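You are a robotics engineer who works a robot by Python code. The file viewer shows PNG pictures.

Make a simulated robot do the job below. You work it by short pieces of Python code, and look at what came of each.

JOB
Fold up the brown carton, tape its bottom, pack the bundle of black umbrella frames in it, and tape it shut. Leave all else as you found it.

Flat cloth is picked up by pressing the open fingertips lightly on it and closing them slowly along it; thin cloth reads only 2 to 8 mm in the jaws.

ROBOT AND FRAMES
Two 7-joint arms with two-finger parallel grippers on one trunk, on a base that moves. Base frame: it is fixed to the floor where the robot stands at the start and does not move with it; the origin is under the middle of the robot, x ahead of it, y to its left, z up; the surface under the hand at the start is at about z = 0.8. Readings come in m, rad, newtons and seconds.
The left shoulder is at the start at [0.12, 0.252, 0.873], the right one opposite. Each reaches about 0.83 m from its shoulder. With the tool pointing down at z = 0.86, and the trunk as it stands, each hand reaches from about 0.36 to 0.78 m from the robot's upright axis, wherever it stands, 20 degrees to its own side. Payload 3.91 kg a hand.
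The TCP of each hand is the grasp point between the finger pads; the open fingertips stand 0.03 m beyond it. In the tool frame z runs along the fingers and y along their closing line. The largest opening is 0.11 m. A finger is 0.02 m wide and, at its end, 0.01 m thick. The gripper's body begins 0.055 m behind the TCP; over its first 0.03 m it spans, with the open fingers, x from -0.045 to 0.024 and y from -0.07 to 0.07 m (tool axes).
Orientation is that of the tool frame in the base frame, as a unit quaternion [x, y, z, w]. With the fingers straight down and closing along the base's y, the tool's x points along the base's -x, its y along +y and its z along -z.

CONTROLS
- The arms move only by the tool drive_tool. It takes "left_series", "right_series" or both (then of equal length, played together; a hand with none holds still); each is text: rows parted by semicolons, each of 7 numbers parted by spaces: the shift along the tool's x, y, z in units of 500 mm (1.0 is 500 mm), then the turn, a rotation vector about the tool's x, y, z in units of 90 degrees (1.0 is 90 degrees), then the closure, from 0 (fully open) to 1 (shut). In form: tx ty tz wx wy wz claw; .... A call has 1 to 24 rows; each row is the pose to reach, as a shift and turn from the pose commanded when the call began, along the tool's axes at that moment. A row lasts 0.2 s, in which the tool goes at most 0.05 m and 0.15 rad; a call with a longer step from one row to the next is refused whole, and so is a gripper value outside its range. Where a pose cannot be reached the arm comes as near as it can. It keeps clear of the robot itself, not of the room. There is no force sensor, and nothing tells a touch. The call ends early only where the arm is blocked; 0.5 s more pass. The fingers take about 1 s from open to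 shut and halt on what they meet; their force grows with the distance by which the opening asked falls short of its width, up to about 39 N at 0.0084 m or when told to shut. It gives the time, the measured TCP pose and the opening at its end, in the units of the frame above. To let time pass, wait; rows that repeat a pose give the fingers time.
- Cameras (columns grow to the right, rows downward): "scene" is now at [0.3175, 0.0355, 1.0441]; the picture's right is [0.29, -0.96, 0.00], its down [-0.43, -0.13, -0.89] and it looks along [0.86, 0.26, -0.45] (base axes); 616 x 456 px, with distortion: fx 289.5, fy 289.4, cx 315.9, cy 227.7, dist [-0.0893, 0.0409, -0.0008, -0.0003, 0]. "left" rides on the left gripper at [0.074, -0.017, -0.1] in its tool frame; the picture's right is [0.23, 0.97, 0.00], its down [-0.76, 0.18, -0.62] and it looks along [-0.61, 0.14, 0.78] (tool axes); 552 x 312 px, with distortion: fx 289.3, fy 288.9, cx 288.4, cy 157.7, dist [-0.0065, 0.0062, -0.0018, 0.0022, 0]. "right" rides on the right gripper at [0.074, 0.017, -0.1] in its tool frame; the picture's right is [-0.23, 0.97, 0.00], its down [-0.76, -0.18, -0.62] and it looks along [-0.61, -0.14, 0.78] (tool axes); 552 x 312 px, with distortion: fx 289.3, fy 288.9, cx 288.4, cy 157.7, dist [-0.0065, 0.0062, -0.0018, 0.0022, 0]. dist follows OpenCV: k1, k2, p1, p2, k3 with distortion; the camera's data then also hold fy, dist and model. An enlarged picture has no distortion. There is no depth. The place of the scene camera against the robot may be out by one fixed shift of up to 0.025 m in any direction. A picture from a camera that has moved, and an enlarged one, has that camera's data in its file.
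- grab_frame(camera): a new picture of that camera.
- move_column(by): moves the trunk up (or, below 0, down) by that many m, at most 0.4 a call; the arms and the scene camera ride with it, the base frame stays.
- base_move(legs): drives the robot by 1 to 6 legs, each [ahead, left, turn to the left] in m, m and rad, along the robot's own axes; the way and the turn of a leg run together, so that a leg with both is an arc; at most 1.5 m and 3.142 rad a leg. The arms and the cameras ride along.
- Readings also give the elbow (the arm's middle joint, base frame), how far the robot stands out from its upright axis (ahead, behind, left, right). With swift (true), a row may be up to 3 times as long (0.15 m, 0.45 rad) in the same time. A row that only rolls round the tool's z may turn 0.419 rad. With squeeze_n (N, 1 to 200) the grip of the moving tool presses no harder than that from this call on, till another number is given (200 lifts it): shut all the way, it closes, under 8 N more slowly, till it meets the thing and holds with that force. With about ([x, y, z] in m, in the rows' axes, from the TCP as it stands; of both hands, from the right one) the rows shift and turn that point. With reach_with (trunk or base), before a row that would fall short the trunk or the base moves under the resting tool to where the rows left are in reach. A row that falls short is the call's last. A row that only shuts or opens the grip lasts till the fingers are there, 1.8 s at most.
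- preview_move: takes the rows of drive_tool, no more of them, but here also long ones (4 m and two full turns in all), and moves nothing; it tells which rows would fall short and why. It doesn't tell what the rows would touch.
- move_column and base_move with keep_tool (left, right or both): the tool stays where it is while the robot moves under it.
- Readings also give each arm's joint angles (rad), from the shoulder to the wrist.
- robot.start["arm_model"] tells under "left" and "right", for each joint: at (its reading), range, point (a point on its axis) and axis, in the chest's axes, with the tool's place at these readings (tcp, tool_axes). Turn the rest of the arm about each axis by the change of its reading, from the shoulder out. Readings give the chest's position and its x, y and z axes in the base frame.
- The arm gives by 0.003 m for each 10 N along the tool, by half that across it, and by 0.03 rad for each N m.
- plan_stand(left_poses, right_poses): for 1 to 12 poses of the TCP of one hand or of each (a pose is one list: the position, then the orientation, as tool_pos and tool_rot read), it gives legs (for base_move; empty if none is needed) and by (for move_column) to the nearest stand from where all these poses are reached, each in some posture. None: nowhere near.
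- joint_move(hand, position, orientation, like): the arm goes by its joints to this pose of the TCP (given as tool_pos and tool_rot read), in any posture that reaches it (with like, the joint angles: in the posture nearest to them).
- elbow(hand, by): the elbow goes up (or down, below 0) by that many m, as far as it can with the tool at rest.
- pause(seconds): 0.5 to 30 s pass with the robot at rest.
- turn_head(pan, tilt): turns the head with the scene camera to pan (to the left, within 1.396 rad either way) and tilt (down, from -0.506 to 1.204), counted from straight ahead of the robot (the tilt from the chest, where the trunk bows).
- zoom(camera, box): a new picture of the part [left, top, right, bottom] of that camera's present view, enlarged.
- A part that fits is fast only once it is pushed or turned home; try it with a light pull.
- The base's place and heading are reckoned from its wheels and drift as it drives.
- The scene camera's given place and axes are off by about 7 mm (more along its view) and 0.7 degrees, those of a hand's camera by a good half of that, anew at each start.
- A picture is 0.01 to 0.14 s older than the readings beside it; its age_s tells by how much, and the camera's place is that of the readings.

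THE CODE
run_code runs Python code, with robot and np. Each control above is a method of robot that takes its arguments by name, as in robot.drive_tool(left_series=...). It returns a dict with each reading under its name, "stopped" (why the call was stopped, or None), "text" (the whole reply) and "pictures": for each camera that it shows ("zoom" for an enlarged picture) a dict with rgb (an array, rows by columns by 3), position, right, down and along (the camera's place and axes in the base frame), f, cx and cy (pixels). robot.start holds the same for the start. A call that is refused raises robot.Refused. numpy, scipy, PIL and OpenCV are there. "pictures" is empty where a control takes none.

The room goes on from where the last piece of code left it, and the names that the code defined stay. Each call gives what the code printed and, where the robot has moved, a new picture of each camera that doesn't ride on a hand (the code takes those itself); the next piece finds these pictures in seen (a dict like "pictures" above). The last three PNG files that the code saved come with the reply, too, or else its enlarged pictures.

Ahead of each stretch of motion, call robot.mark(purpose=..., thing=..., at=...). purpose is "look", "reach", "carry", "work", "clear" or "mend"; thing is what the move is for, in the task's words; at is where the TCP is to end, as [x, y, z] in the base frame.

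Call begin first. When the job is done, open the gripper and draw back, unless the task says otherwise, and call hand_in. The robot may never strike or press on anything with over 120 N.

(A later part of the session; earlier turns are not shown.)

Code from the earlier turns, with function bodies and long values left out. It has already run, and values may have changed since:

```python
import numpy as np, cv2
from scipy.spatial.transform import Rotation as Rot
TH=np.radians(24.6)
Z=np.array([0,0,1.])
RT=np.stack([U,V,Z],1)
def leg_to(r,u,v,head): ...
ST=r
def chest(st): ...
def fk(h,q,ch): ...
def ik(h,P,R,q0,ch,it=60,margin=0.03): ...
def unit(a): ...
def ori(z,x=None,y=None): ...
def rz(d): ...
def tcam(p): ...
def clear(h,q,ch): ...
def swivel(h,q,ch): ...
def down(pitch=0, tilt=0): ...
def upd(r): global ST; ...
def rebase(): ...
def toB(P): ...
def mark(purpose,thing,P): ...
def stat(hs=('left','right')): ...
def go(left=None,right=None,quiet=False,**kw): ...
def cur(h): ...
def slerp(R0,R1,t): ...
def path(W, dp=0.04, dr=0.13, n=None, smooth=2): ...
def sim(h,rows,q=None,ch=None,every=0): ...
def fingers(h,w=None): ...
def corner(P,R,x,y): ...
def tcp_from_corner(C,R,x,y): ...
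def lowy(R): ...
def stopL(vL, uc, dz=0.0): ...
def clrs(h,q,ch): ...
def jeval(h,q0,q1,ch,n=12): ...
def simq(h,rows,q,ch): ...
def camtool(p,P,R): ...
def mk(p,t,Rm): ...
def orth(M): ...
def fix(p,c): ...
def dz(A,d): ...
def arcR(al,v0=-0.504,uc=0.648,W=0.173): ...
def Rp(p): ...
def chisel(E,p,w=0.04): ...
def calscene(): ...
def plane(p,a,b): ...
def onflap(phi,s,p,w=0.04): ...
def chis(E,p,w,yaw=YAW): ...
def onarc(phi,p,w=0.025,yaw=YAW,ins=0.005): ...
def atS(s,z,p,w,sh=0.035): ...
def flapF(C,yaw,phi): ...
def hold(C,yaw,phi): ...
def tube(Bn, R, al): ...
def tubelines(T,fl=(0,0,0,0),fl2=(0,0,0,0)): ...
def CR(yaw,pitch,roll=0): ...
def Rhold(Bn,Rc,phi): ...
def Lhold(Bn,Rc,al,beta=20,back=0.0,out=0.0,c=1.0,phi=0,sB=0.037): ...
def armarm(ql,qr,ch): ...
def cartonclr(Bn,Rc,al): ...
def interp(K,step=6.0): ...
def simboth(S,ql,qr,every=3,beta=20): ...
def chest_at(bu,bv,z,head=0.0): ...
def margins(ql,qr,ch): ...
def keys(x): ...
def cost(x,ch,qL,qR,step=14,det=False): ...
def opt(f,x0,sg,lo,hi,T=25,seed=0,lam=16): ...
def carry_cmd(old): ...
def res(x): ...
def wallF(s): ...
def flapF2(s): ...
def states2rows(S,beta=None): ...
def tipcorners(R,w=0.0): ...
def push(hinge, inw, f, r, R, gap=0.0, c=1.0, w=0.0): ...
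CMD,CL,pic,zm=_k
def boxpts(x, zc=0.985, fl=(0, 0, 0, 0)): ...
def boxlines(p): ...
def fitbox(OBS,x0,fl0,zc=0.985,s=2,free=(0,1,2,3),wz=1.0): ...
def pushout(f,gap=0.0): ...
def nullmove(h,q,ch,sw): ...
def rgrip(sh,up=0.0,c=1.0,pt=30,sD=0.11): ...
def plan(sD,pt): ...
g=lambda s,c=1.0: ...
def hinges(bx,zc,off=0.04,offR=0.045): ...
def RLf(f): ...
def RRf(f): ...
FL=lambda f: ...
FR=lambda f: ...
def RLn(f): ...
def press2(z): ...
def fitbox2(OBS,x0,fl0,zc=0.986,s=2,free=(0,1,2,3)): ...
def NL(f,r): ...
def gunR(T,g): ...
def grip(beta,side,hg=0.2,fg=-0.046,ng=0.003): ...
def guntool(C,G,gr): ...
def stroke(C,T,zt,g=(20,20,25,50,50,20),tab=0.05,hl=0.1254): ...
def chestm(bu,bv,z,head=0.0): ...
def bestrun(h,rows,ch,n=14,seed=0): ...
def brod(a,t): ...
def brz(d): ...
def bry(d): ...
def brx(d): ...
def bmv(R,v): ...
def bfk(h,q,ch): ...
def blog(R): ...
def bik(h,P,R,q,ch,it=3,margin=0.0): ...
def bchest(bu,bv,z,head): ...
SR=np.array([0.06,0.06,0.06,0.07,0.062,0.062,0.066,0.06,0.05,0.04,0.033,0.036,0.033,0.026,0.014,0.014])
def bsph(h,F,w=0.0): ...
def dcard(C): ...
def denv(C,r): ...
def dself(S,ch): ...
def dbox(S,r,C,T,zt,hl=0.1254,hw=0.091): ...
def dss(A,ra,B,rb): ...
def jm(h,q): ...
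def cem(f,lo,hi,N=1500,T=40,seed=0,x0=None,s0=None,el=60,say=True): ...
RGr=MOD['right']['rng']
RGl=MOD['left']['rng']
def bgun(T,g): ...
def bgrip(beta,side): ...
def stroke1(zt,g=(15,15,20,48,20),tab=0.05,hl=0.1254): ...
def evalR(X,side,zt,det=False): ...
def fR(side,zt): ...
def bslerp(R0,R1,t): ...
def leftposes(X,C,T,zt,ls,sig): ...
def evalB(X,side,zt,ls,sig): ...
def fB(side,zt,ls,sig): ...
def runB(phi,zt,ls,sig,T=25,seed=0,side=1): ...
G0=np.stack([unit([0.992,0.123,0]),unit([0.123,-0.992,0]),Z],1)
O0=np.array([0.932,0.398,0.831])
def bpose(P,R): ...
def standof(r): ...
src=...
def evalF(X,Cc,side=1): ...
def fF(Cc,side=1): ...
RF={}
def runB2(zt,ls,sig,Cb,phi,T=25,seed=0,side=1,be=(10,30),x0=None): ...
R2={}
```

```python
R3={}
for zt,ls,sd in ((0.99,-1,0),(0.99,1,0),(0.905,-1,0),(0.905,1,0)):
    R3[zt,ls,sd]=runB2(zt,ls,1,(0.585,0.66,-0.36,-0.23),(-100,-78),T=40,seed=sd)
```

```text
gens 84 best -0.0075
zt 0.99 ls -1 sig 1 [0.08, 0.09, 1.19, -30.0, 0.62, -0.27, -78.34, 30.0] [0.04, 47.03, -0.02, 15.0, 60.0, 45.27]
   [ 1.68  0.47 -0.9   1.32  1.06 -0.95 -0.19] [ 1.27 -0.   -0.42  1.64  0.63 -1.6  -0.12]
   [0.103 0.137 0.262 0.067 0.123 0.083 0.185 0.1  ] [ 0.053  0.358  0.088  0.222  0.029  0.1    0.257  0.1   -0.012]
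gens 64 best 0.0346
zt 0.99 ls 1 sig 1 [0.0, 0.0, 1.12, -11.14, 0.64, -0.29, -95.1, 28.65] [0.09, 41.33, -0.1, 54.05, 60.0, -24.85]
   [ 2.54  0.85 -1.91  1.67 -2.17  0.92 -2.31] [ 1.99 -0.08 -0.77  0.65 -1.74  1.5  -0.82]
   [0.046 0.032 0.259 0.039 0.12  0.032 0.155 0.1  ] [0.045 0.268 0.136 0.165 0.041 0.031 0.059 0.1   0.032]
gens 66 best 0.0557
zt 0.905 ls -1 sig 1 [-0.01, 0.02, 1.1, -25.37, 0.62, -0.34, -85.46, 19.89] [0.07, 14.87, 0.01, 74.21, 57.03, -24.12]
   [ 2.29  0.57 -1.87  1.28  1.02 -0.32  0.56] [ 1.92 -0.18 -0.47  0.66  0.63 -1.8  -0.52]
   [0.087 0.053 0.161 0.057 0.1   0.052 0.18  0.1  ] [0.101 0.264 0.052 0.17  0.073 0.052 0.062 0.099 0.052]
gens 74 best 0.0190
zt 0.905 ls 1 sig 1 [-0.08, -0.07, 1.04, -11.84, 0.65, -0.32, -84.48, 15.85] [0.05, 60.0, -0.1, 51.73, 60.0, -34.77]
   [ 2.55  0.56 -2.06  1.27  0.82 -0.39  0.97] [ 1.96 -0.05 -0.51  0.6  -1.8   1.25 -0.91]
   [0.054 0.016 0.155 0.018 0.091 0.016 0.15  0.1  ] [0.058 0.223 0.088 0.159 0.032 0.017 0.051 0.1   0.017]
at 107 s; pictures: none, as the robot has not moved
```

```python
a=zm('scene',[330,150,560,350],'s.png',2); b=pic('left'); c=pic('right')
OBS=[(a,'Nt-',(794,416)),(a,'Nh-',(848,580)),(a,'Fh-',(744,288)),(b,'Nh+',(314,178)),(b,'Nt-',(722,360)),(a,'Ft+',(285,74)),(c,'Nt-',(28,239)),(b,'Fh-',(822,243))]
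X,zc,fl,p=fitbox(OBS,[0.638,-0.23,-8.5,2],[-5,98,86,98],zc=0.987,free=(0,2))
a_=rz(X[2])@np.array([0,1.,0]); bb=np.cross(a_,Z); HF=(p['Fh+']+p['Fh-'])/2; print(HF,p['Ft+'],p['Ft-'],bb)
def RFo(pit): return rz(X[2])@ori(down(pit,0),x=[-1,0,0])
def FR(f,r,gap=0.0): return push(HF-0.005*a_,-bb,f,r,RFo(np.interp(f,[0,88],[17,8])),gap=gap,c=0.0,w=0.11)
A=cur('right'); S0=FR(fl[0],0.072,0.012)
W=[A,(A[0]+[0,0,0.075],slerp(A[1],S0[1],0.5),0),(A[0]+[0.01,0,0.115],S0[1],0),(np.r_[S0[0][:2]+[0.004,0],A[0][2]+0.115],S0[1],0),S0]
r1=path(W,dp=0.03)
r2=[FR(f,r,g) for f,r,g in [(3,0.072,0.003),(14,0.072,0),(26,0.0715,0),(38,0.071,0),(50,0.070,0),(62,0.069,0),(73,0.068,0),(82,0.068,0),(89,0.068,-0.001)]]
for r_ in r1+r2: print(np.round(r_[0]+0.03*r_[1][:,2],3),end=' ')
q=sim('right',r1); ql=np.array(ST['left_joint angles']); ch=chest(ST)
for r_ in r2:
    q,e=ik('right',r_[0],r_[1],q,ch); print(round(armarm(ql,q,ch),3),np.round(clear('right',q,ch),3))
```

```text
box [ 0.639  -0.23   -8.6448  1.334   0.986 ] flaps [-5.8 98.  89.  98. ]
[ 1.6  3.7 -2.1  2.9  0.5 -1.7 -3.9 -1.4  0.3 -1.3  3.4  0.3 -3.2 -0.7
  8.4 -5.3]
[ 0.7277 -0.2414  0.986 ] [ 0.754  -0.1263  1.0716] [ 0.7186 -0.359   1.0716] [ 0.9886 -0.1503  0.    ]
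[ 0.658 -0.226  1.005] [ 0.66  -0.226  1.033] [ 0.664 -0.227  1.061] [ 0.677 -0.229  1.086] [ 0.703 -0.235  1.093] [ 0.73  -0.243  1.093] [ 0.755 -0.25   1.086] [ 0.757 -0.251  1.059] [ 0.737 -0.248  1.061] [ 0.721 -0.245  1.059] [ 0.707 -0.243  1.053] [ 0.695 -0.241  1.045] [ 0.685 -0.24   1.034] [ 0.677 -0.239  1.022] [ 0.672 -0.238  1.009] [ 0.668 -0.237  0.999] [ 0.664 -0.237  0.989] right n 8 worst clr [0.204 0.13  0.282 0.204] maxerr 0.0000 end q [ 1.5   0.39 -1.06  1.09  0.98 -1.61  0.71] sw 63
0.062 [0.243 0.156 0.317 0.349]
0.053 [0.238 0.148 0.312 0.314]
0.046 [0.233 0.143 0.307 0.29 ]
0.038 [0.228 0.138 0.302 0.275]
0.03 [0.223 0.135 0.295 0.269]
0.023 [0.219 0.133 0.289 0.27 ]
0.019 [0.216 0.132 0.283 0.277]
0.016 [0.214 0.132 0.276 0.283]
0.014 [0.212 0.132 0.267 0.291]
at 107 s; pictures: s.png
```

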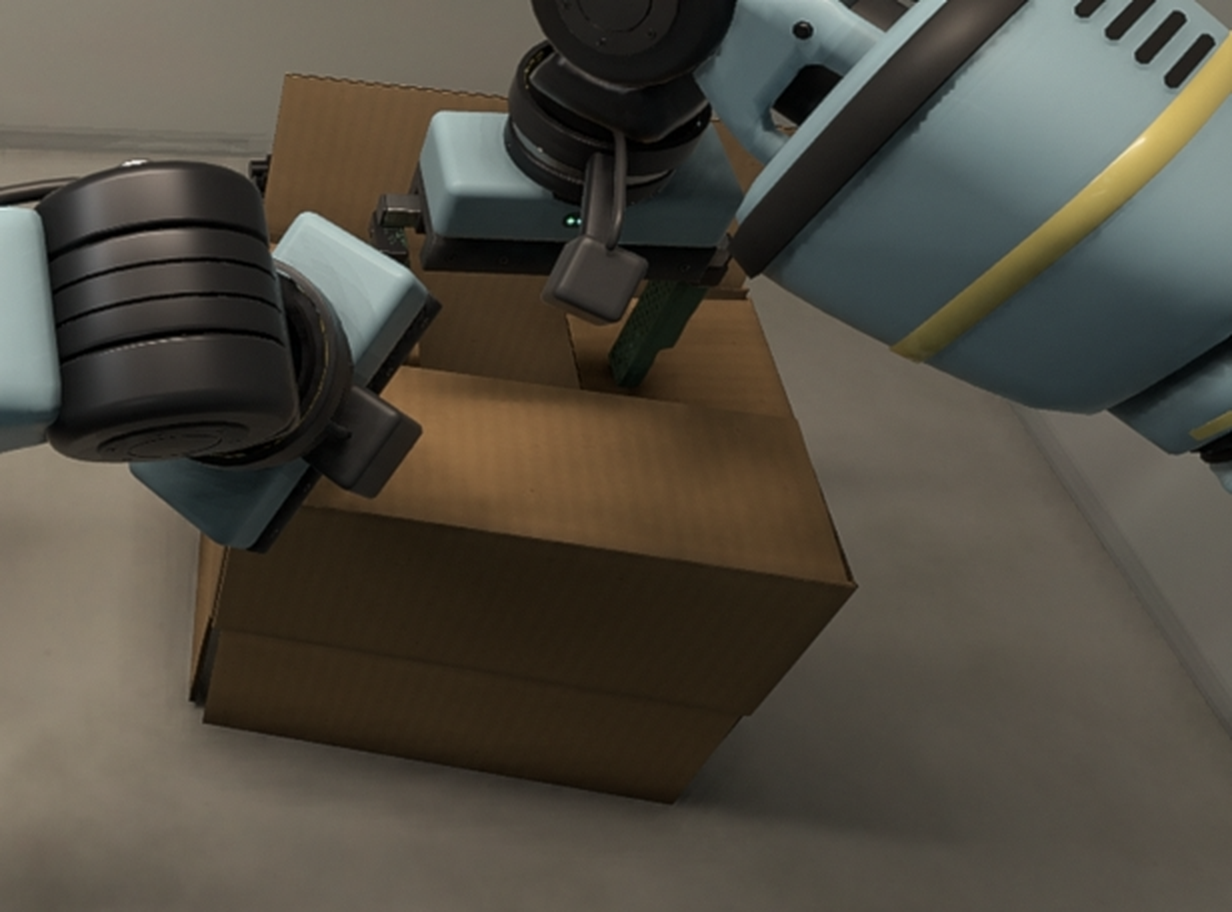

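```python
mark('reach','far long bottom flap of the carton',r1[-1][0])
go(right=r1,quiet=True)
c0=pic('right','z1.png')
mark('work','far long bottom flap of the carton',r2[6][0])
go(right=r2[:7]); stat(('left',))
a=zm('scene',[330,150,560,350],'s.png',2); b=pic('left'); c=pic('right','right.png')
```

```text
right P [ 0.6669 -0.2374  1.0429] err mm [-0.2 -0.2  4. ] deg [-0.2 -0.4  0.1] w 0.1101 q [ 1.35  0.51 -1.06  1.44  1.06 -1.73  0.91] sw 64 clr [0.215 0.133 0.286 0.277]
t 110.4 chest [ 0.0974 -0.0281  1.2582] out [0.594, 0.28, 0.341, 0.473]
left P [ 0.5834 -0.1405  1.0167] err mm [ 1.  -0.4  6.4] deg [-0.1 -0.  -0. ] w 0.0 q [ 1.36  0.18 -1.45  1.67  0.75 -1.08 -0.82] sw 73 clr [0.089 0.445 0.212 0.584]
t 110.4 chest [ 0.0974 -0.0281  1.2582] out [0.594, 0.28, 0.341, 0.473]
at 110 s; pictures: scene, z1.png, s.png, right.png
```

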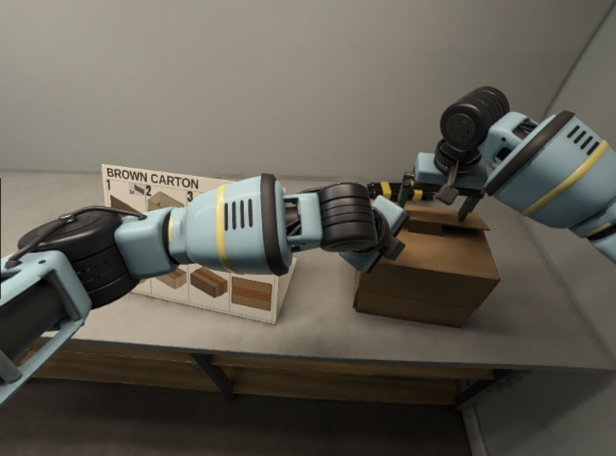

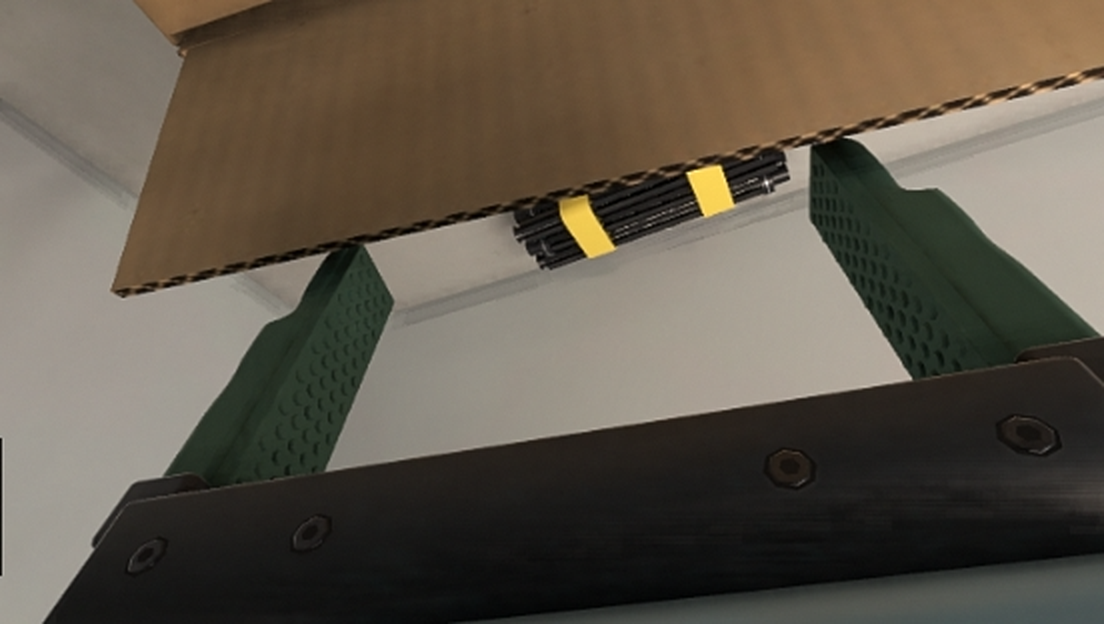

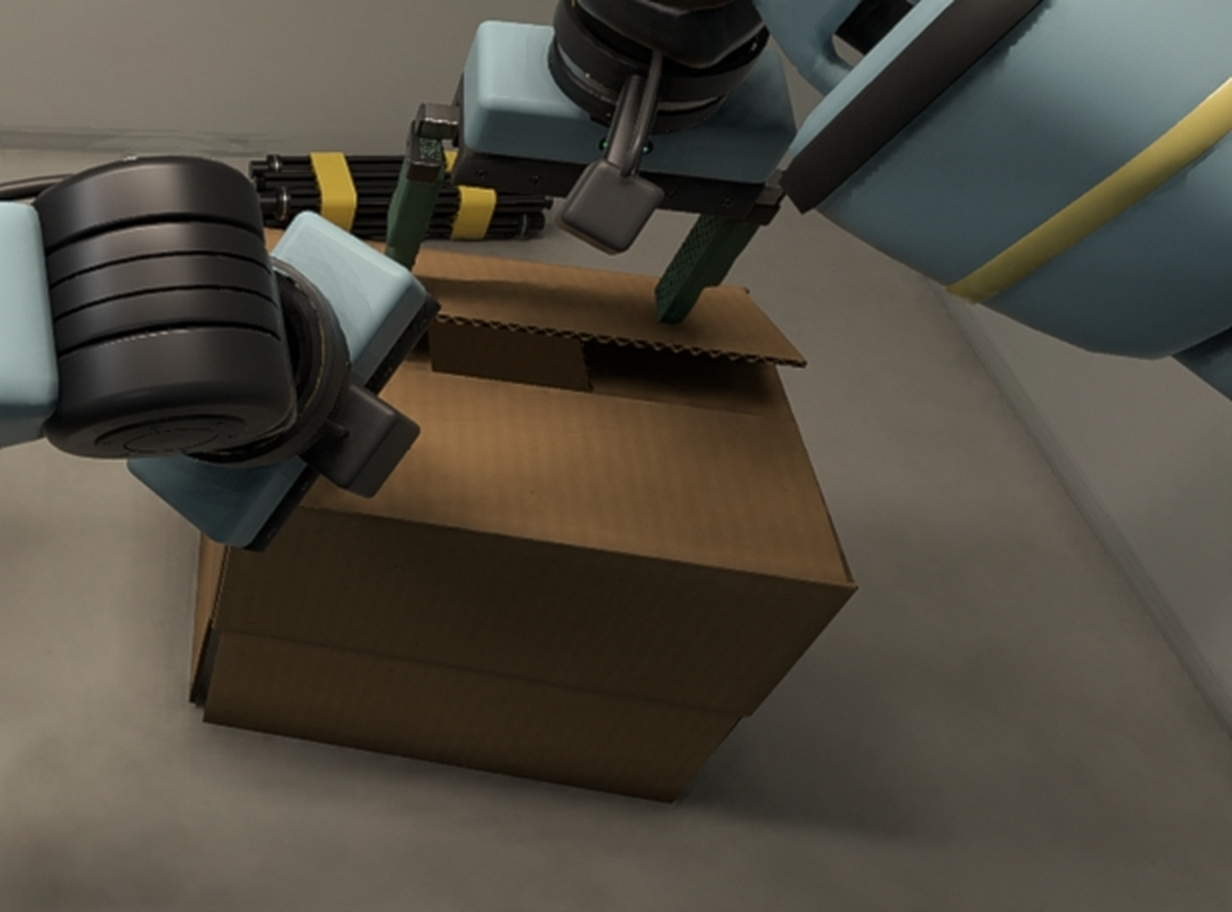

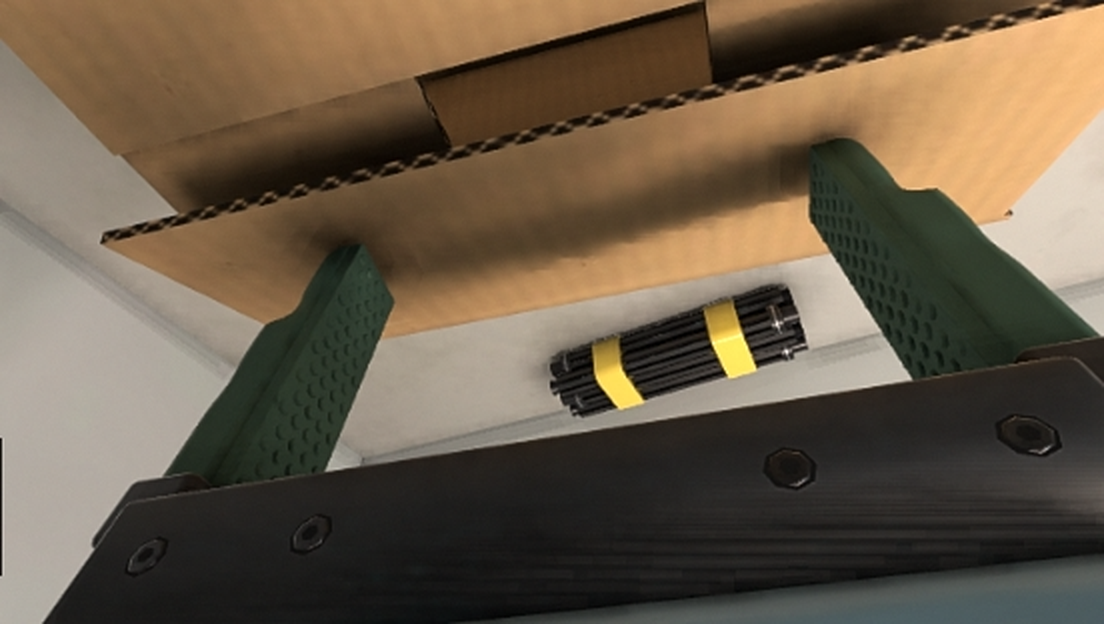

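```python
bu1=zm('right',[262,125,422,215],'z1.png',2); bu2=zm('scene',[365,165,445,205],'z2.png',2)
rows=[dz(r2[7],[0,0,-0.002]),dz(r2[8],[0,0,-0.003])]
mark('work','far long bottom flap of the carton',rows[-1][0])
go(right=rows); stat(('left',))
a=zm('scene',[330,150,560,350],'s.png',2); b=pic('left'); c=pic('right')
```

```text
right P [ 0.6601 -0.2357  1.0193] err mm [-0.2  0.5  3.3] deg [-0.1 -0.3 -0.1] w 0.1102 q [ 1.32  0.52 -1.06  1.44  1.05 -1.71  0.91] sw 64 clr [0.211 0.132 0.267 0.295]
t 111.2 chest [ 0.0975 -0.028   1.2582] out [0.59, 0.28, 0.341, 0.473]
left P [ 0.5831 -0.1405  1.0167] err mm [ 0.7 -0.5  6.4] deg [-0.1 -0.  -0. ] w 0.0 q [ 1.36  0.18 -1.45  1.67  0.75 -1.08 -0.82] sw 73 clr [0.089 0.445 0.212 0.584]
t 111.2 chest [ 0.0975 -0.028   1.2582] out [0.59, 0.28, 0.341, 0.473]
at 111 s; pictures: scene, z1.png, z2.png, s.png
```

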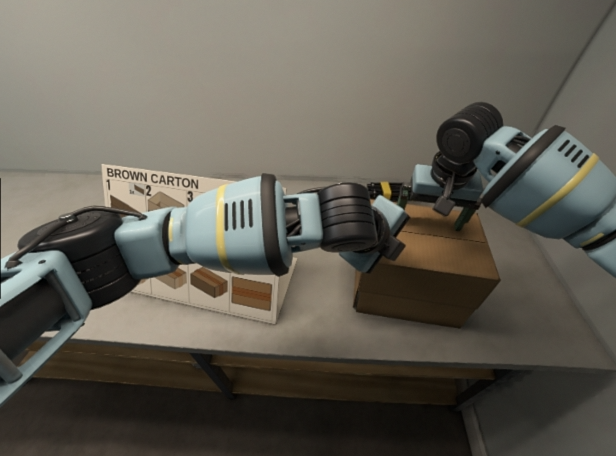

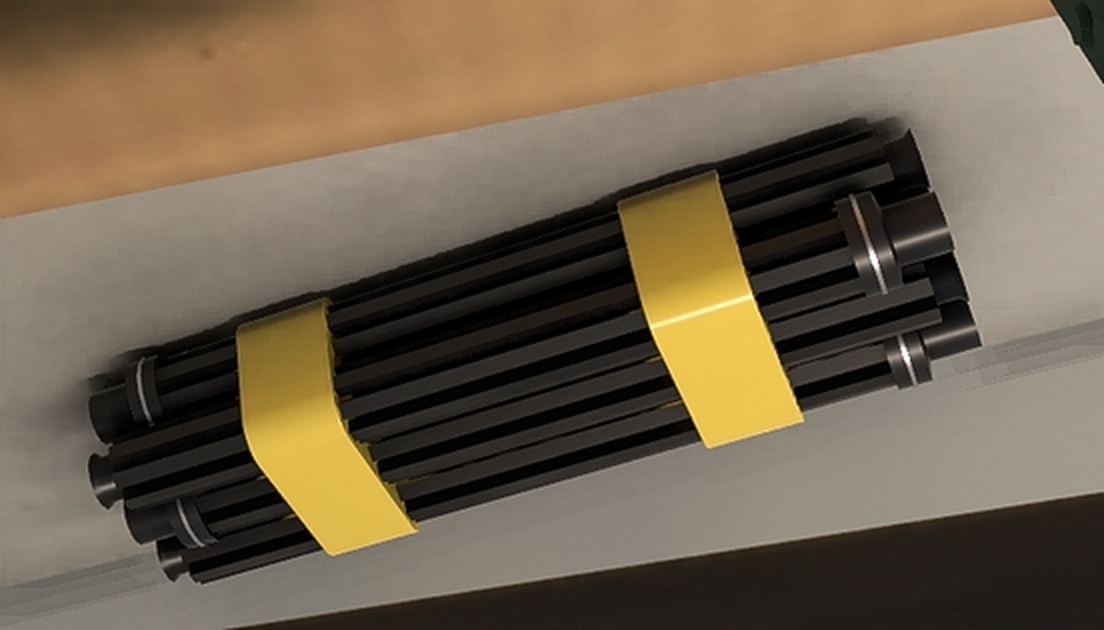

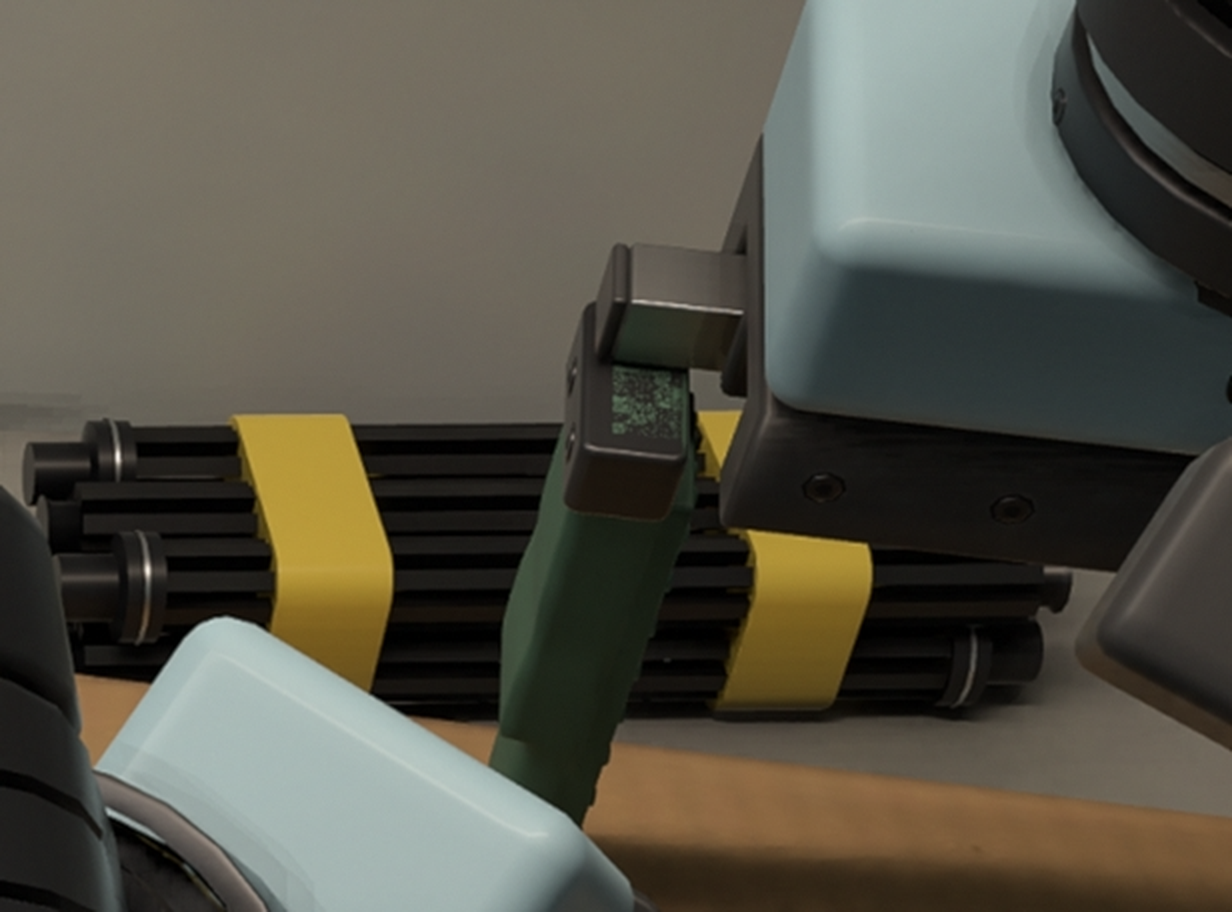

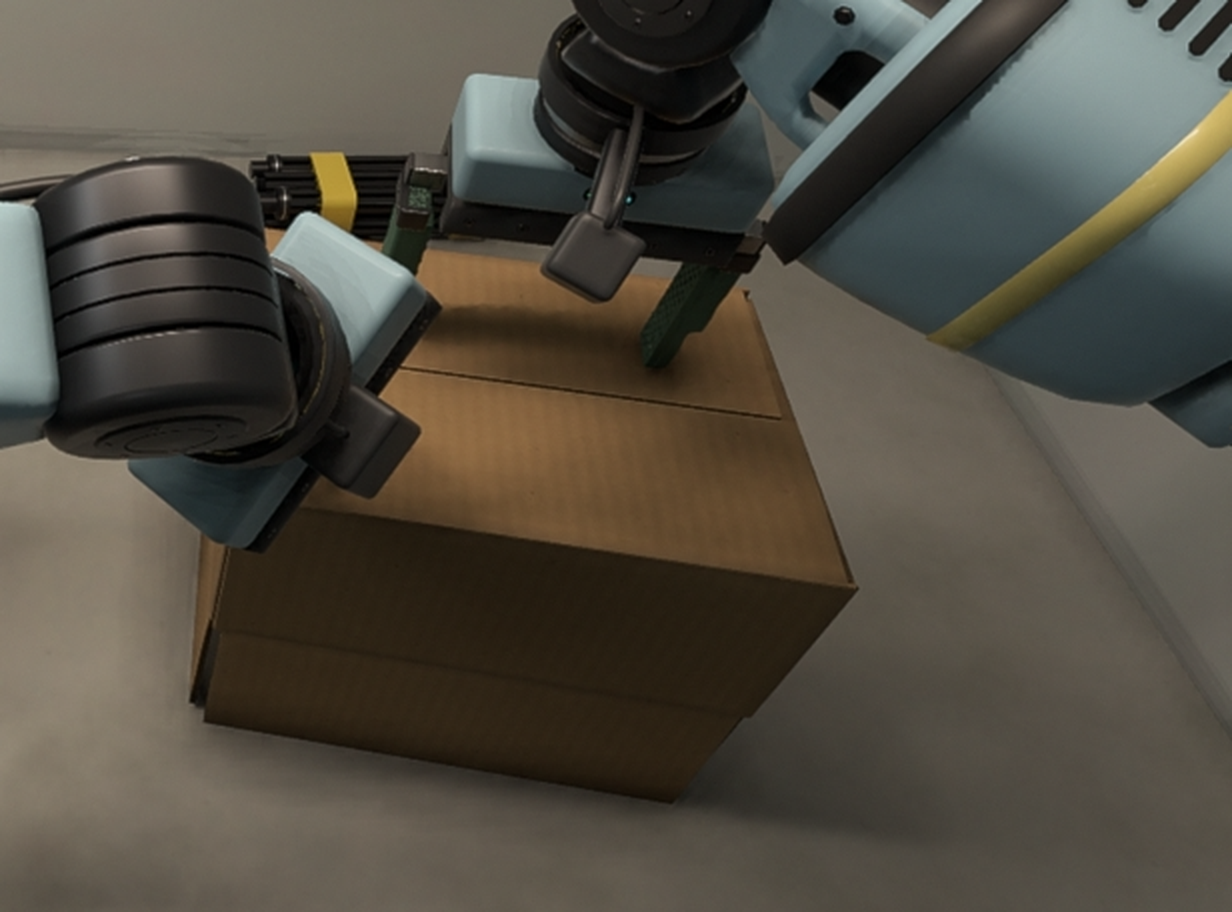

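```python
x0=R2[-1,1,0].copy(); x0[4:7]=[0.62,-0.28,-92]; x0[1]-=0.05
xa=runB2(0.99,-1,1,(0.60,0.64,-0.31,-0.25),(-98,-85),T=45,seed=1,x0=x0,be=(20,28))
x0=R3[0.905,-1,0].copy(); x0[2]+=0.085; x0[4:7]=[0.62,-0.30,-88]; x0[1]+=0.04
xb=runB2(0.99,-1,1,(0.60,0.64,-0.31,-0.25),(-98,-85),T=45,seed=1,x0=x0,be=(20,28))
```

```text
gens 95 best 0.0689
zt 0.99 ls -1 sig 1 [0.1, 0.06, 1.24, -20.41, 0.62, -0.28, -93.83, 27.4] [0.05, 23.14, 0.06, 75.0, 43.83, -89.27]
   [ 1.84  0.93 -1.64  1.77  0.66 -0.78  0.82] [ 1.62 -0.09 -1.08  0.87  1.27 -1.46 -0.42]
   [0.065 0.066 0.257 0.143 0.117 0.065 0.243 0.1  ] [0.088 0.349 0.122 0.129 0.066 0.065 0.102 0.093 0.065]
gens 110 best 0.0642
zt 0.99 ls -1 sig 1 [0.04, 0.05, 1.19, -20.19, 0.61, -0.29, -92.79, 20.71] [0.1, 21.67, 0.02, 75.0, 56.0, -64.54]
   [ 2.22  0.86 -1.83  1.69  0.64 -0.63  0.94] [ 1.8  -0.   -0.89  0.96  1.18 -1.66 -0.44]
   [0.075 0.06  0.247 0.081 0.102 0.06  0.239 0.1  ] [0.082 0.339 0.104 0.166 0.061 0.06  0.122 0.099 0.06 ]
at 111 s; pictures: none, as the robot has not moved
```

```python
def rigid(A,C,yaw,d):
    Rz=rz(yaw); C=np.array([C[0],C[1],0.]); return (C+Rz@(A[0]-C)+np.array([d[0],d[1],0]),Rz@A[1],A[2])
def arc(A,inw,r,f0_,f1,ez=0.0):
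    a0,a1=np.radians([f0_,f1]); return dz(A,r*((np.sin(a1)-np.sin(a0))*inw+(np.cos(a1)-np.cos(a0))*Z)+ez*Z)
AL=cur('left'); AR=cur('right')
rl=[arc(AL,bb,0.04,88,f,ez) for f,ez in ((74,0.002),(60,0.003))]; rr=[arc(AR,-bb,0.068,90,f,ez) for f,ez in ((74,0.001),(59,0.002))]
L1,R1=rl[-1],rr[-1]
for t in (0.15,0.45,0.78,1.0):
    rl.append(rigid(L1,X[:2],5*t,np.array([-0.02,-0.055])*t)); rr.append(rigid(R1,X[:2],5*t,np.array([-0.02,-0.055])*t))
ql=sim('left',rl); qr=sim('right',rr); print(armarm(ql,qr,chest(ST)))
mark('carry','the carton, to where its seam can be taped',rr[-1][0])
go(left=rl,right=rr)
a=zm('scene',[350,150,580,350],'s.png',2); b=pic('left','left.png'); c=pic('right','right.png')
```

```text
left n 6 worst clr [0.092 0.402 0.217 0.395] maxerr 0.0002 end q [ 1.37 -0.01 -1.46  1.62  0.65 -1.23 -0.63] sw 71
right n 6 worst clr [0.215 0.092 0.283 0.245] maxerr 0.0001 end q [ 1.34  0.65 -1.02  1.51  1.14 -1.75  0.76] sw 65
0.02424071793971733
left P [ 0.5513 -0.1999  1.0336] err mm [1.9 0.1 1.7] deg [0.3 0.  0.4] w 0.0 q [ 1.39 -0.01 -1.47  1.62  0.66 -1.24 -0.62] sw 72 clr [0.165 0.4   0.229 0.391]
right P [ 0.6509 -0.2908  1.054 ] err mm [ 0.5 -0.8  1. ] deg [-0.1 -0.   0.2] w 0.1101 q [ 1.35  0.65 -1.03  1.51  1.14 -1.75  0.76] sw 66 clr [0.271 0.09  0.295 0.258]
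t 112.9 chest [ 0.0982 -0.0288  1.2568] out [0.58, 0.28, 0.308, 0.514]
at 113 s; pictures: scene, s.png, left.png, right.png
```

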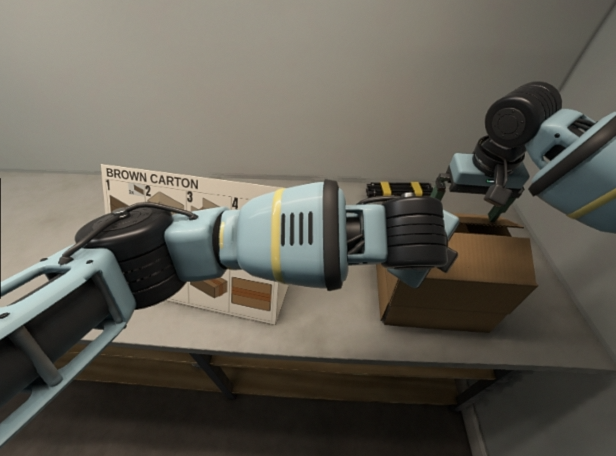

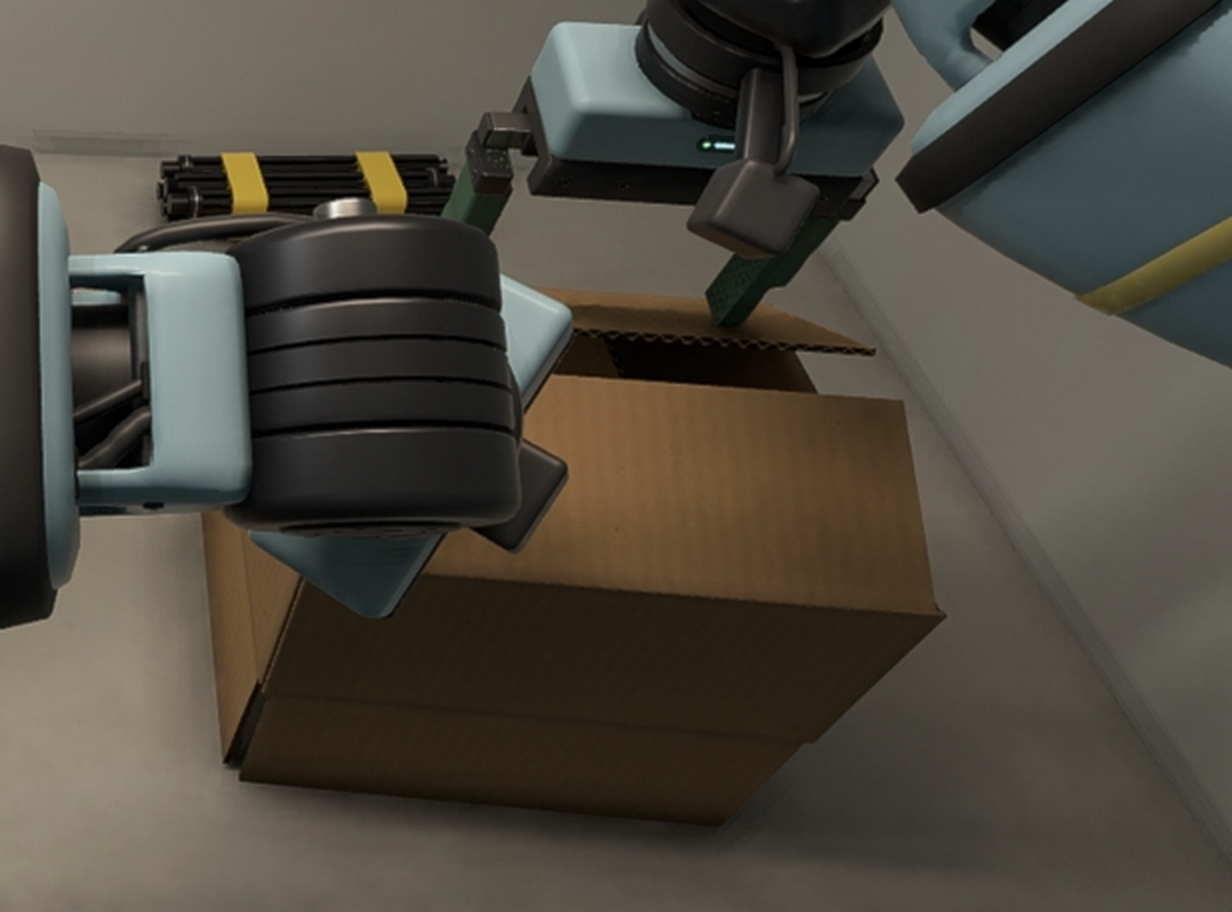

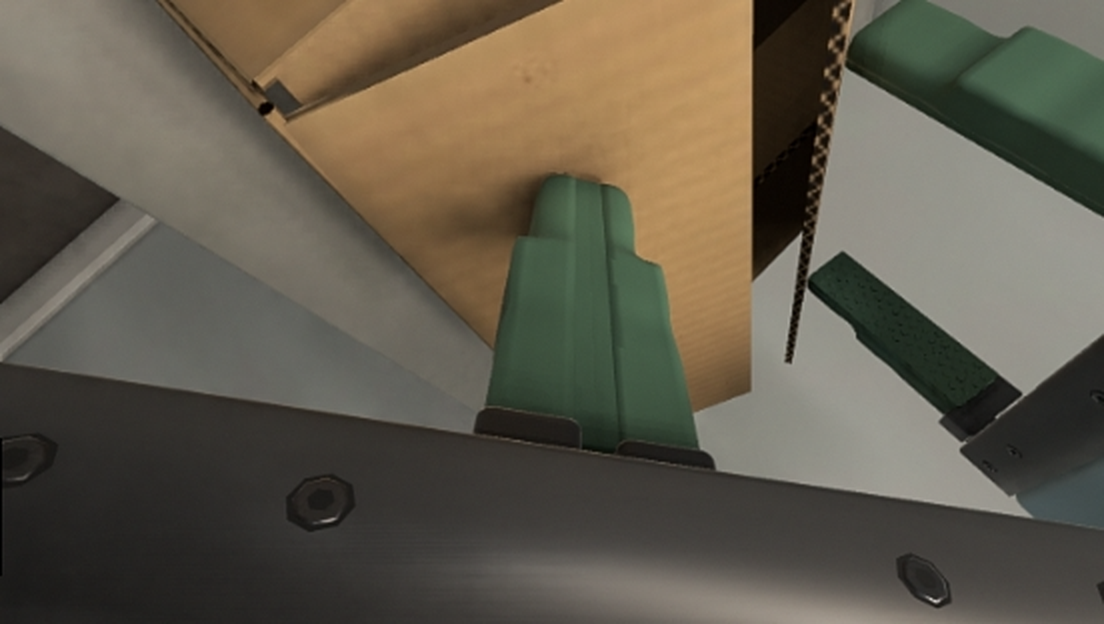

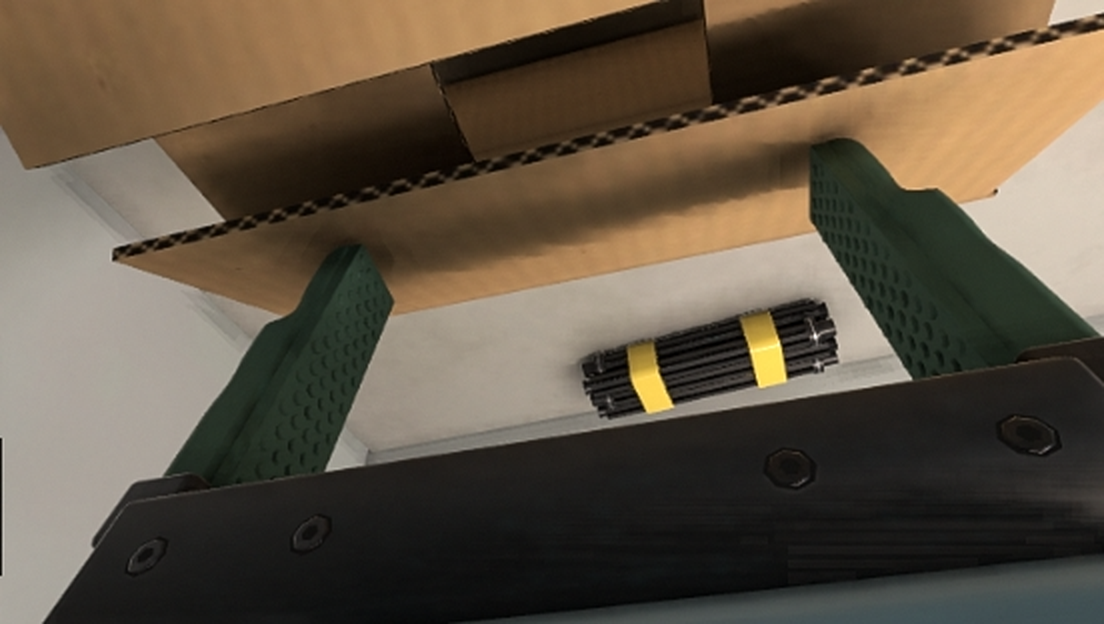

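```python
bu3=zm('right',[275,130,435,220])
x0=xa.copy(); x0[14]-=np.pi; x0[2]=1.258; x0[4:7]=[0.615,-0.285,-93.6]
def runB3(zt,ls,sig,Cb,phi,zb,T=25,seed=0,side=-1,be=(10,30),x0=None,s0=0.05):
    lo=[-0.15,-0.2,zb[0],-30,Cb[0],Cb[2],phi[0],be[0]]+list(RGr[:,0])+[-0.02,-30,-0.1,15,-60,-90]+list(RGl[:,0])
    hi=[0.16,0.25,zb[1],30,Cb[1],Cb[3],phi[1],be[1]]+list(RGr[:,1])+[0.1,60,0.1,75,60,90]+list(RGl[:,1])
    x=cem(fB(side,zt,ls,sig),lo,hi,N=400,T=T,seed=seed,el=40,x0=x0,s0=s0); M,L,_=evalB(x[None],side,zt,ls,sig)
    print('zt',zt,'ls',ls,'sig',sig,np.round(x[:8],2).tolist(),np.round(x[15:21],2).tolist()); print('  ',np.round(x[8:15],2),np.round(x[21:],2)); print('  ',np.round(M[0].min(0),3),np.round(L[0].min(0),3)); return x
xc=runB3(0.99,-1,1,(0.615,0.6151,-0.285,-0.2849),(-93.6,-93.5),(1.2579,1.258),T=40,x0=x0,be=(15,30))
for hd in (45,55):
  for be in (15,25):
    lo=[0.05,-0.15,1.2579,0,be]+[0.5,0.3,-2.5,0.3,0.5,-2,-3]; hi=[0.185,0.4,1.258,hd,be+0.01]+[2.6,2.2,-0.5,2.4,2.86,0,3]
    x=cem(fF((0.615,-0.285,-3.6),-1),lo,hi,N=400,T=7,el=40,say=False); RF[hd,be]=x; print(hd,be,np.round(x,2).tolist(),np.round(evalF(x[None],(0.615,-0.285,-3.6),-1)[0][0].min(0),3))
```

```text
gens 102 best 0.0691
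zt 0.99 ls -1 sig 1 [0.12, 0.06, 1.26, -20.73, 0.62, -0.28, -93.6, 30.0] [0.04, 29.09, 0.06, 74.97, 46.26, -80.96]
   [ 1.68  0.93 -1.56  1.77  0.67 -0.81 -2.38] [ 1.5  -0.   -1.16  1.    1.33 -1.31 -0.36]
   [0.069 0.066 0.265 0.153 0.143 0.065 0.241 0.1  ] [0.087 0.356 0.139 0.115 0.065 0.065 0.124 0.092 0.065]
45 15 [0.18, 0.26, 1.26, 45.0, 15.0, 1.52, 1.0, -2.18, 0.92, 2.34, -0.81, -1.33] [0.052 0.083 0.122 0.413 0.093 0.052 0.123 0.1  ]
45 25 [0.18, 0.2, 1.26, 45.0, 25.0, 1.46, 0.92, -2.13, 0.81, 2.59, -0.8, -1.49] [0.047 0.079 0.114 0.409 0.108 0.047 0.102 0.099]
55 15 [0.18, 0.15, 1.26, 55.0, 15.01, 1.52, 1.09, -2.14, 1.02, 2.23, -0.75, -1.11] [0.077 0.083 0.122 0.405 0.077 0.077 0.145 0.1  ]
55 25 [0.18, 0.12, 1.26, 55.0, 25.01, 1.44, 1.06, -2.05, 0.95, 2.47, -0.71, -1.32] [0.078 0.079 0.114 0.405 0.078 0.078 0.131 0.099]
at 113 s; pictures: 294_zoom.png
```

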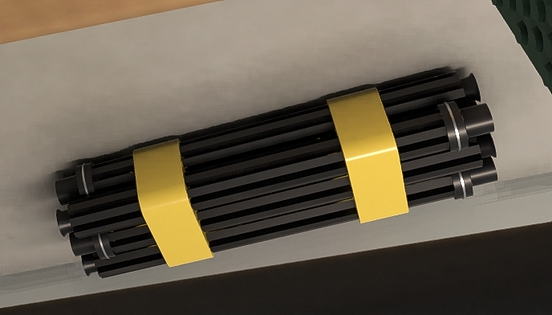

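```python
src='''
def basenow():
    x,y,h=ST['robot x, y, heading']; P=RT.T@np.array([x,y,0]); return P[0],P[1],np.degrees(h-TH)
def chmoved(b1,b0=None,ch=None):
    b0=b0 or basenow(); ch=ch or chest(ST); Rz=rz(b1[2]-b0[2]); return (np.array([b1[0],b1[1],0])+Rz@(ch[0]-np.array([b0[0],b0[1],0])),Rz@ch[1])
def arcpose(b0,b1,t):
    th=np.radians(b1[2]-b0[2]); d=np.array(b1[:2])-b0[:2]
    if abs(th)<1e-4: return (*(np.array(b0[:2])+t*d),b0[2])
    z=(d[0]+1j*d[1])*(np.exp(1j*th*t)-1)/(np.exp(1j*th)-1); return (b0[0]+z.real,b0[1]+z.imag,b0[2]+np.degrees(th*t))
def sph1(h,q,ch,w=0.05):
    return bsph(h,bfk(h,np.array(q)[None],(ch[0][None],ch[1][None])),w)
def clr1(h,q,ch,box=None,extra=None):
    S=sph1(h,q,ch); r=SR
    p,R,_,_=fk(h,q,ch); S=np.concatenate([S,(p+0.02*R[:,2])[None,None]],1); r=np.r_[r,0.012]
    if extra is not None: S=np.concatenate([S,(p+extra[0]@R.T)[None]],1); r=np.r_[r,extra[1]]
    a=denv(S,r); o=[a[0][0],a[1][0],a[2][0]]
    o.append(dbox(S,r,np.array([[box[0],box[1],0]]),(rz(box[2])@[0,1.,0])[None],box[3])[0] if box else 9); o.append(dself(S[:,:16],(ch[0][None],ch[1][None]))[0]); o.append(jm(h,np.array(q)[None])[0])
    return np.array(o)
def sweep(b1,Q,box=None,b0=None,ch=None,extra={}):
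    b0=b0 or basenow()
    for h,q in Q.items():
        print(h,'sweep [card wall table box self joint]',np.round(np.min([clr1(h,q,chmoved(arcpose(b0,b1,t),b0,ch),box,extra.get(h)) for t in np.linspace(0,1,15)],0),3),'end',np.round(fk(h,q,chmoved(b1,b0,ch))[0],3))
def sim2(h,rows,q=None,ch=None,box=None,extra=None,every=0,skip=0):
    q=np.array(ST[h+'_joint angles']) if q is None else q; ch=ch or chest(ST); w=np.full(6,9.); em=0; Q=[]
    for i,(P,R,c) in enumerate(rows):
        q,e=ik(h,np.array(P),R,q,ch); c_=clr1(h,q,ch,box,extra); em=max(em,e); Q.append(q)
        if i>=skip: w=np.minimum(w,c_)
        if every and i%every==0: print(i,np.round(q,2),'sw %.0f'%swivel(h,q,ch),np.round(c_,3),'e %.4f'%e)
    print(h,'n',len(rows),'[card wall table box self joint]',np.round(w,3),'err %.4f'%em,'end q',np.round(q,2),'sw %.0f'%swivel(h,q,ch)); return Q
def bmove(b1,**kw):
    r=upd(robot.base_move(legs=[leg_to(ST,b1[0],b1[1],TH+np.radians(b1[2]))],**kw)); rebase()
    print('stopped',r['stopped'],'base',np.round(basenow(),3)); return r
'''
open('lib11.py','w').write(src); exec(src)
BOX=(0.615,-0.285,-3.6,1.06); bb2=rz(5)@bb
AL=cur('left'); AR=cur('right'); BF1=(0.17,0.11,58)
l1=arc(AL,bb2,0.04,60,36,0.003); r1_=arc(AR,-bb2,0.068,59,36,0.003)
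LP=(np.array([0.50,0.02,1.20]),rz(-20)@ori(down(45,0),x=[0,1,0]),0.0)
gr=grip(28,-1); PG,RG_,_=guntool(O0,G0,gr)
RPre=(np.array([0.63,-0.35,1.22]),rz(-25)@ori(down(35,0),x=[0,-1,0]),0.4)
WL=[AL,l1,dz(l1,[-0.035,0.02,0.04]),(LP[0]+[0,-0.06,-0.03],slerp(AL[1],LP[1],0.7),0.3),LP]
WR=[AR,r1_,dz(r1_,[0.012,0,0.05]),RPre]
rl=[l1]+path(WL[1:],n=11); rr=[r1_]+path(WR[1:],n=11)
QL=sim2('left',rl,box=BOX,skip=4); QR=sim2('right',rr,box=BOX,skip=4,every=2)
print(min(armarm(a,b,chest(ST)) for a,b in zip(QL,QR)))
sweep(BF1,dict(left=QL[-1],right=QR[-1]),BOX)
ch1=chmoved(BF1); P1,R1,_,_=fk('right',QR[-1],ch1); print(np.round(R1,2),np.round(RG_,2))
r3=path([(P1,R1,0.4),(PG+[-0.06,0.0,0.3],slerp(R1,RG_,0.6),0.4),(PG-0.12*RG_[:,2],RG_,0.4),(PG,RG_,0.4)])
Q3=sim2('right',r3,QR[-1],ch1,BOX,every=2)
```

```text
left n 12 [card wall table box self joint] [0.178 0.469 0.284 0.031 0.087 0.186] err 0.0000 end q [ 1.57  0.47 -1.13  2.33  0.93 -1.79 -0.3 ] sw 73
0 [ 1.41  0.61 -1.02  1.41  1.15 -1.77  0.72] sw 65 [ 0.285  0.108  0.242 -0.016  0.338  0.233] e 0.0000
2 [ 1.52  0.6  -1.04  1.4   1.16 -1.86  0.57] sw 65 [0.304 0.11  0.297 0.039 0.337 0.151] e 0.0000
4 [ 1.57  0.65 -1.08  1.49  1.13 -1.88  0.37] sw 68 [0.316 0.097 0.321 0.063 0.328 0.128] e 0.0000
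6 [ 1.61  0.71 -1.11  1.6   1.1  -1.88  0.18] sw 70 [0.331 0.082 0.342 0.084 0.316 0.127] e 0.0000
8 [ 1.65  0.77 -1.13  1.7   1.07 -1.86 -0.02] sw 72 [0.351 0.065 0.361 0.103 0.305 0.146] e 0.0000
10 [ 1.68  0.85 -1.15  1.81  1.05 -1.82 -0.24] sw 74 [0.375 0.047 0.38  0.122 0.293 0.186] e 0.0000
right n 12 [card wall table box self joint] [0.316 0.038 0.321 0.063 0.288 0.125] err 0.0000 end q [ 1.69  0.88 -1.15  1.85  1.04 -1.79 -0.35] sw 74
0.043810269322331036
left sweep [card wall table box self joint] [0.17  0.518 0.348 0.2   0.087 0.186] end [0.335 0.468 1.2  ]
right sweep [card wall table box self joint] [0.117 0.038 0.387 0.129 0.288 0.213] end [0.718 0.385 1.22 ]
[[ 0.55 -0.68  0.48]
 [-0.84 -0.45  0.32]
 [ 0.   -0.57 -0.82]] [[ 0.11 -0.99 -0.06]
 [-0.88 -0.12  0.47]
 [-0.47  0.   -0.88]]
0 [ 1.64  1.   -1.11  1.89  1.11 -1.73 -0.35] sw 74 [0.108 0.257 0.375 0.186 0.308 0.274] e 0.0000
2 [ 1.53  1.23 -1.05  1.9   1.25 -1.58 -0.41] sw 75 [0.109 0.233 0.347 0.139 0.353 0.431] e 0.0000
4 [ 1.42  1.43 -1.04  1.84  1.43 -1.38 -0.52] sw 80 [0.117 0.178 0.311 0.12  0.393 0.624] e 0.0000
6 [ 1.3   1.54 -1.11  1.7   1.61 -1.19 -0.68] sw 88 [0.124 0.13  0.258 0.121 0.406 0.812] e 0.0000
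8 [ 1.19  1.53 -1.2   1.51  1.81 -1.03 -0.87] sw 96 [0.139 0.092 0.189 0.113 0.417 0.979] e 0.0001
10 [ 1.09  1.42 -1.27  1.27  2.01 -0.93 -1.07] sw 103 [0.13  0.066 0.113 0.089 0.426 0.853] e 0.0001
12 [ 1.02  1.24 -1.29  1.04  2.09 -0.87 -1.2 ] sw 105 [0.092 0.06  0.038 0.067 0.422 0.769] e 0.0000
right n 14 [card wall table box self joint] [0.063 0.06  0.002 0.067 0.308 0.274] err 0.0001 end q [ 0.99  1.13 -1.3   0.91  2.11 -0.85 -1.25] sw 104
at 113 s; pictures: none, as the robot has not moved
```

```python
LP=(np.array([0.54,0.0,1.20]),rz(-20)@ori(down(45,0),x=[0,1,0]),0.0)
RPre=(np.array([0.665,-0.325,1.22]),rz(-20)@ori(down(35,0),x=[0,-1,0]),0.4)
WL=[l1,dz(l1,[-0.03,0.02,0.04]),(LP[0]+[-0.01,-0.06,-0.03],slerp(AL[1],LP[1],0.7),0.3),LP]
WR=[r1_,dz(r1_,[0.012,0,0.05]),RPre]
rl=[l1]+path(WL,n=11); rr=[r1_]+path(WR,n=11)
QL=sim2('left',rl,box=BOX,skip=4); QR=sim2('right',rr,box=BOX,skip=4)
print(min(armarm(a,b,chest(ST)) for a,b in zip(QL,QR)),len(rl),len(rr))
mark('clear','the long bottom flaps of the carton',rr[-1][0])
go(left=rl,right=rr)
a=zm('scene',[350,150,580,350],'s.png',2); b=pic('left','left.png'); c=pic('right','right.png')
sweep(BF1,{h:np.array(ST[h+'_joint angles']) for h in ('left','right')},BOX)
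```

```text
left n 12 [card wall table box self joint] [0.155 0.463 0.285 0.027 0.114 0.299] err 0.0000 end q [ 1.58  0.42 -1.16  2.17  0.89 -1.71 -0.38] sw 73
right n 13 [card wall table box self joint] [0.308 0.061 0.318 0.06  0.298 0.15 ] err 0.0000 end q [ 1.71  0.79 -1.18  1.72  1.03 -1.72 -0.45] sw 74
0.043810269322331036 12 13
left P [ 0.5407 -0.0019  1.2028] err mm [ 0.7 -1.9  2.8] deg [ 0.3 -0.2  0. ] w 0.1099 q [ 1.57  0.41 -1.15  2.16  0.88 -1.72 -0.39] sw 72 clr [0.228 0.503 0.345 0.29 ]
right P [ 0.6645 -0.3248  1.2189] err mm [-0.5  0.2 -1.1] deg [-0.1  0.2  0.1] w 0.0659 q [ 1.69  0.79 -1.17  1.72  1.02 -1.73 -0.46] sw 74 clr [0.362 0.056 0.39  0.279]
t 116.0 chest [ 0.098  -0.0291  1.2588] out [0.61, 0.28, 0.429, 0.546]
left sweep [card wall table box self joint] [0.138 0.474 0.35  0.183 0.116 0.29 ] end [0.375 0.491 1.202]
right sweep [card wall table box self joint] [0.116 0.061 0.388 0.13  0.299 0.279] end [0.716 0.427 1.221]
at 116 s; pictures: scene, s.png, left.png, right.png
```

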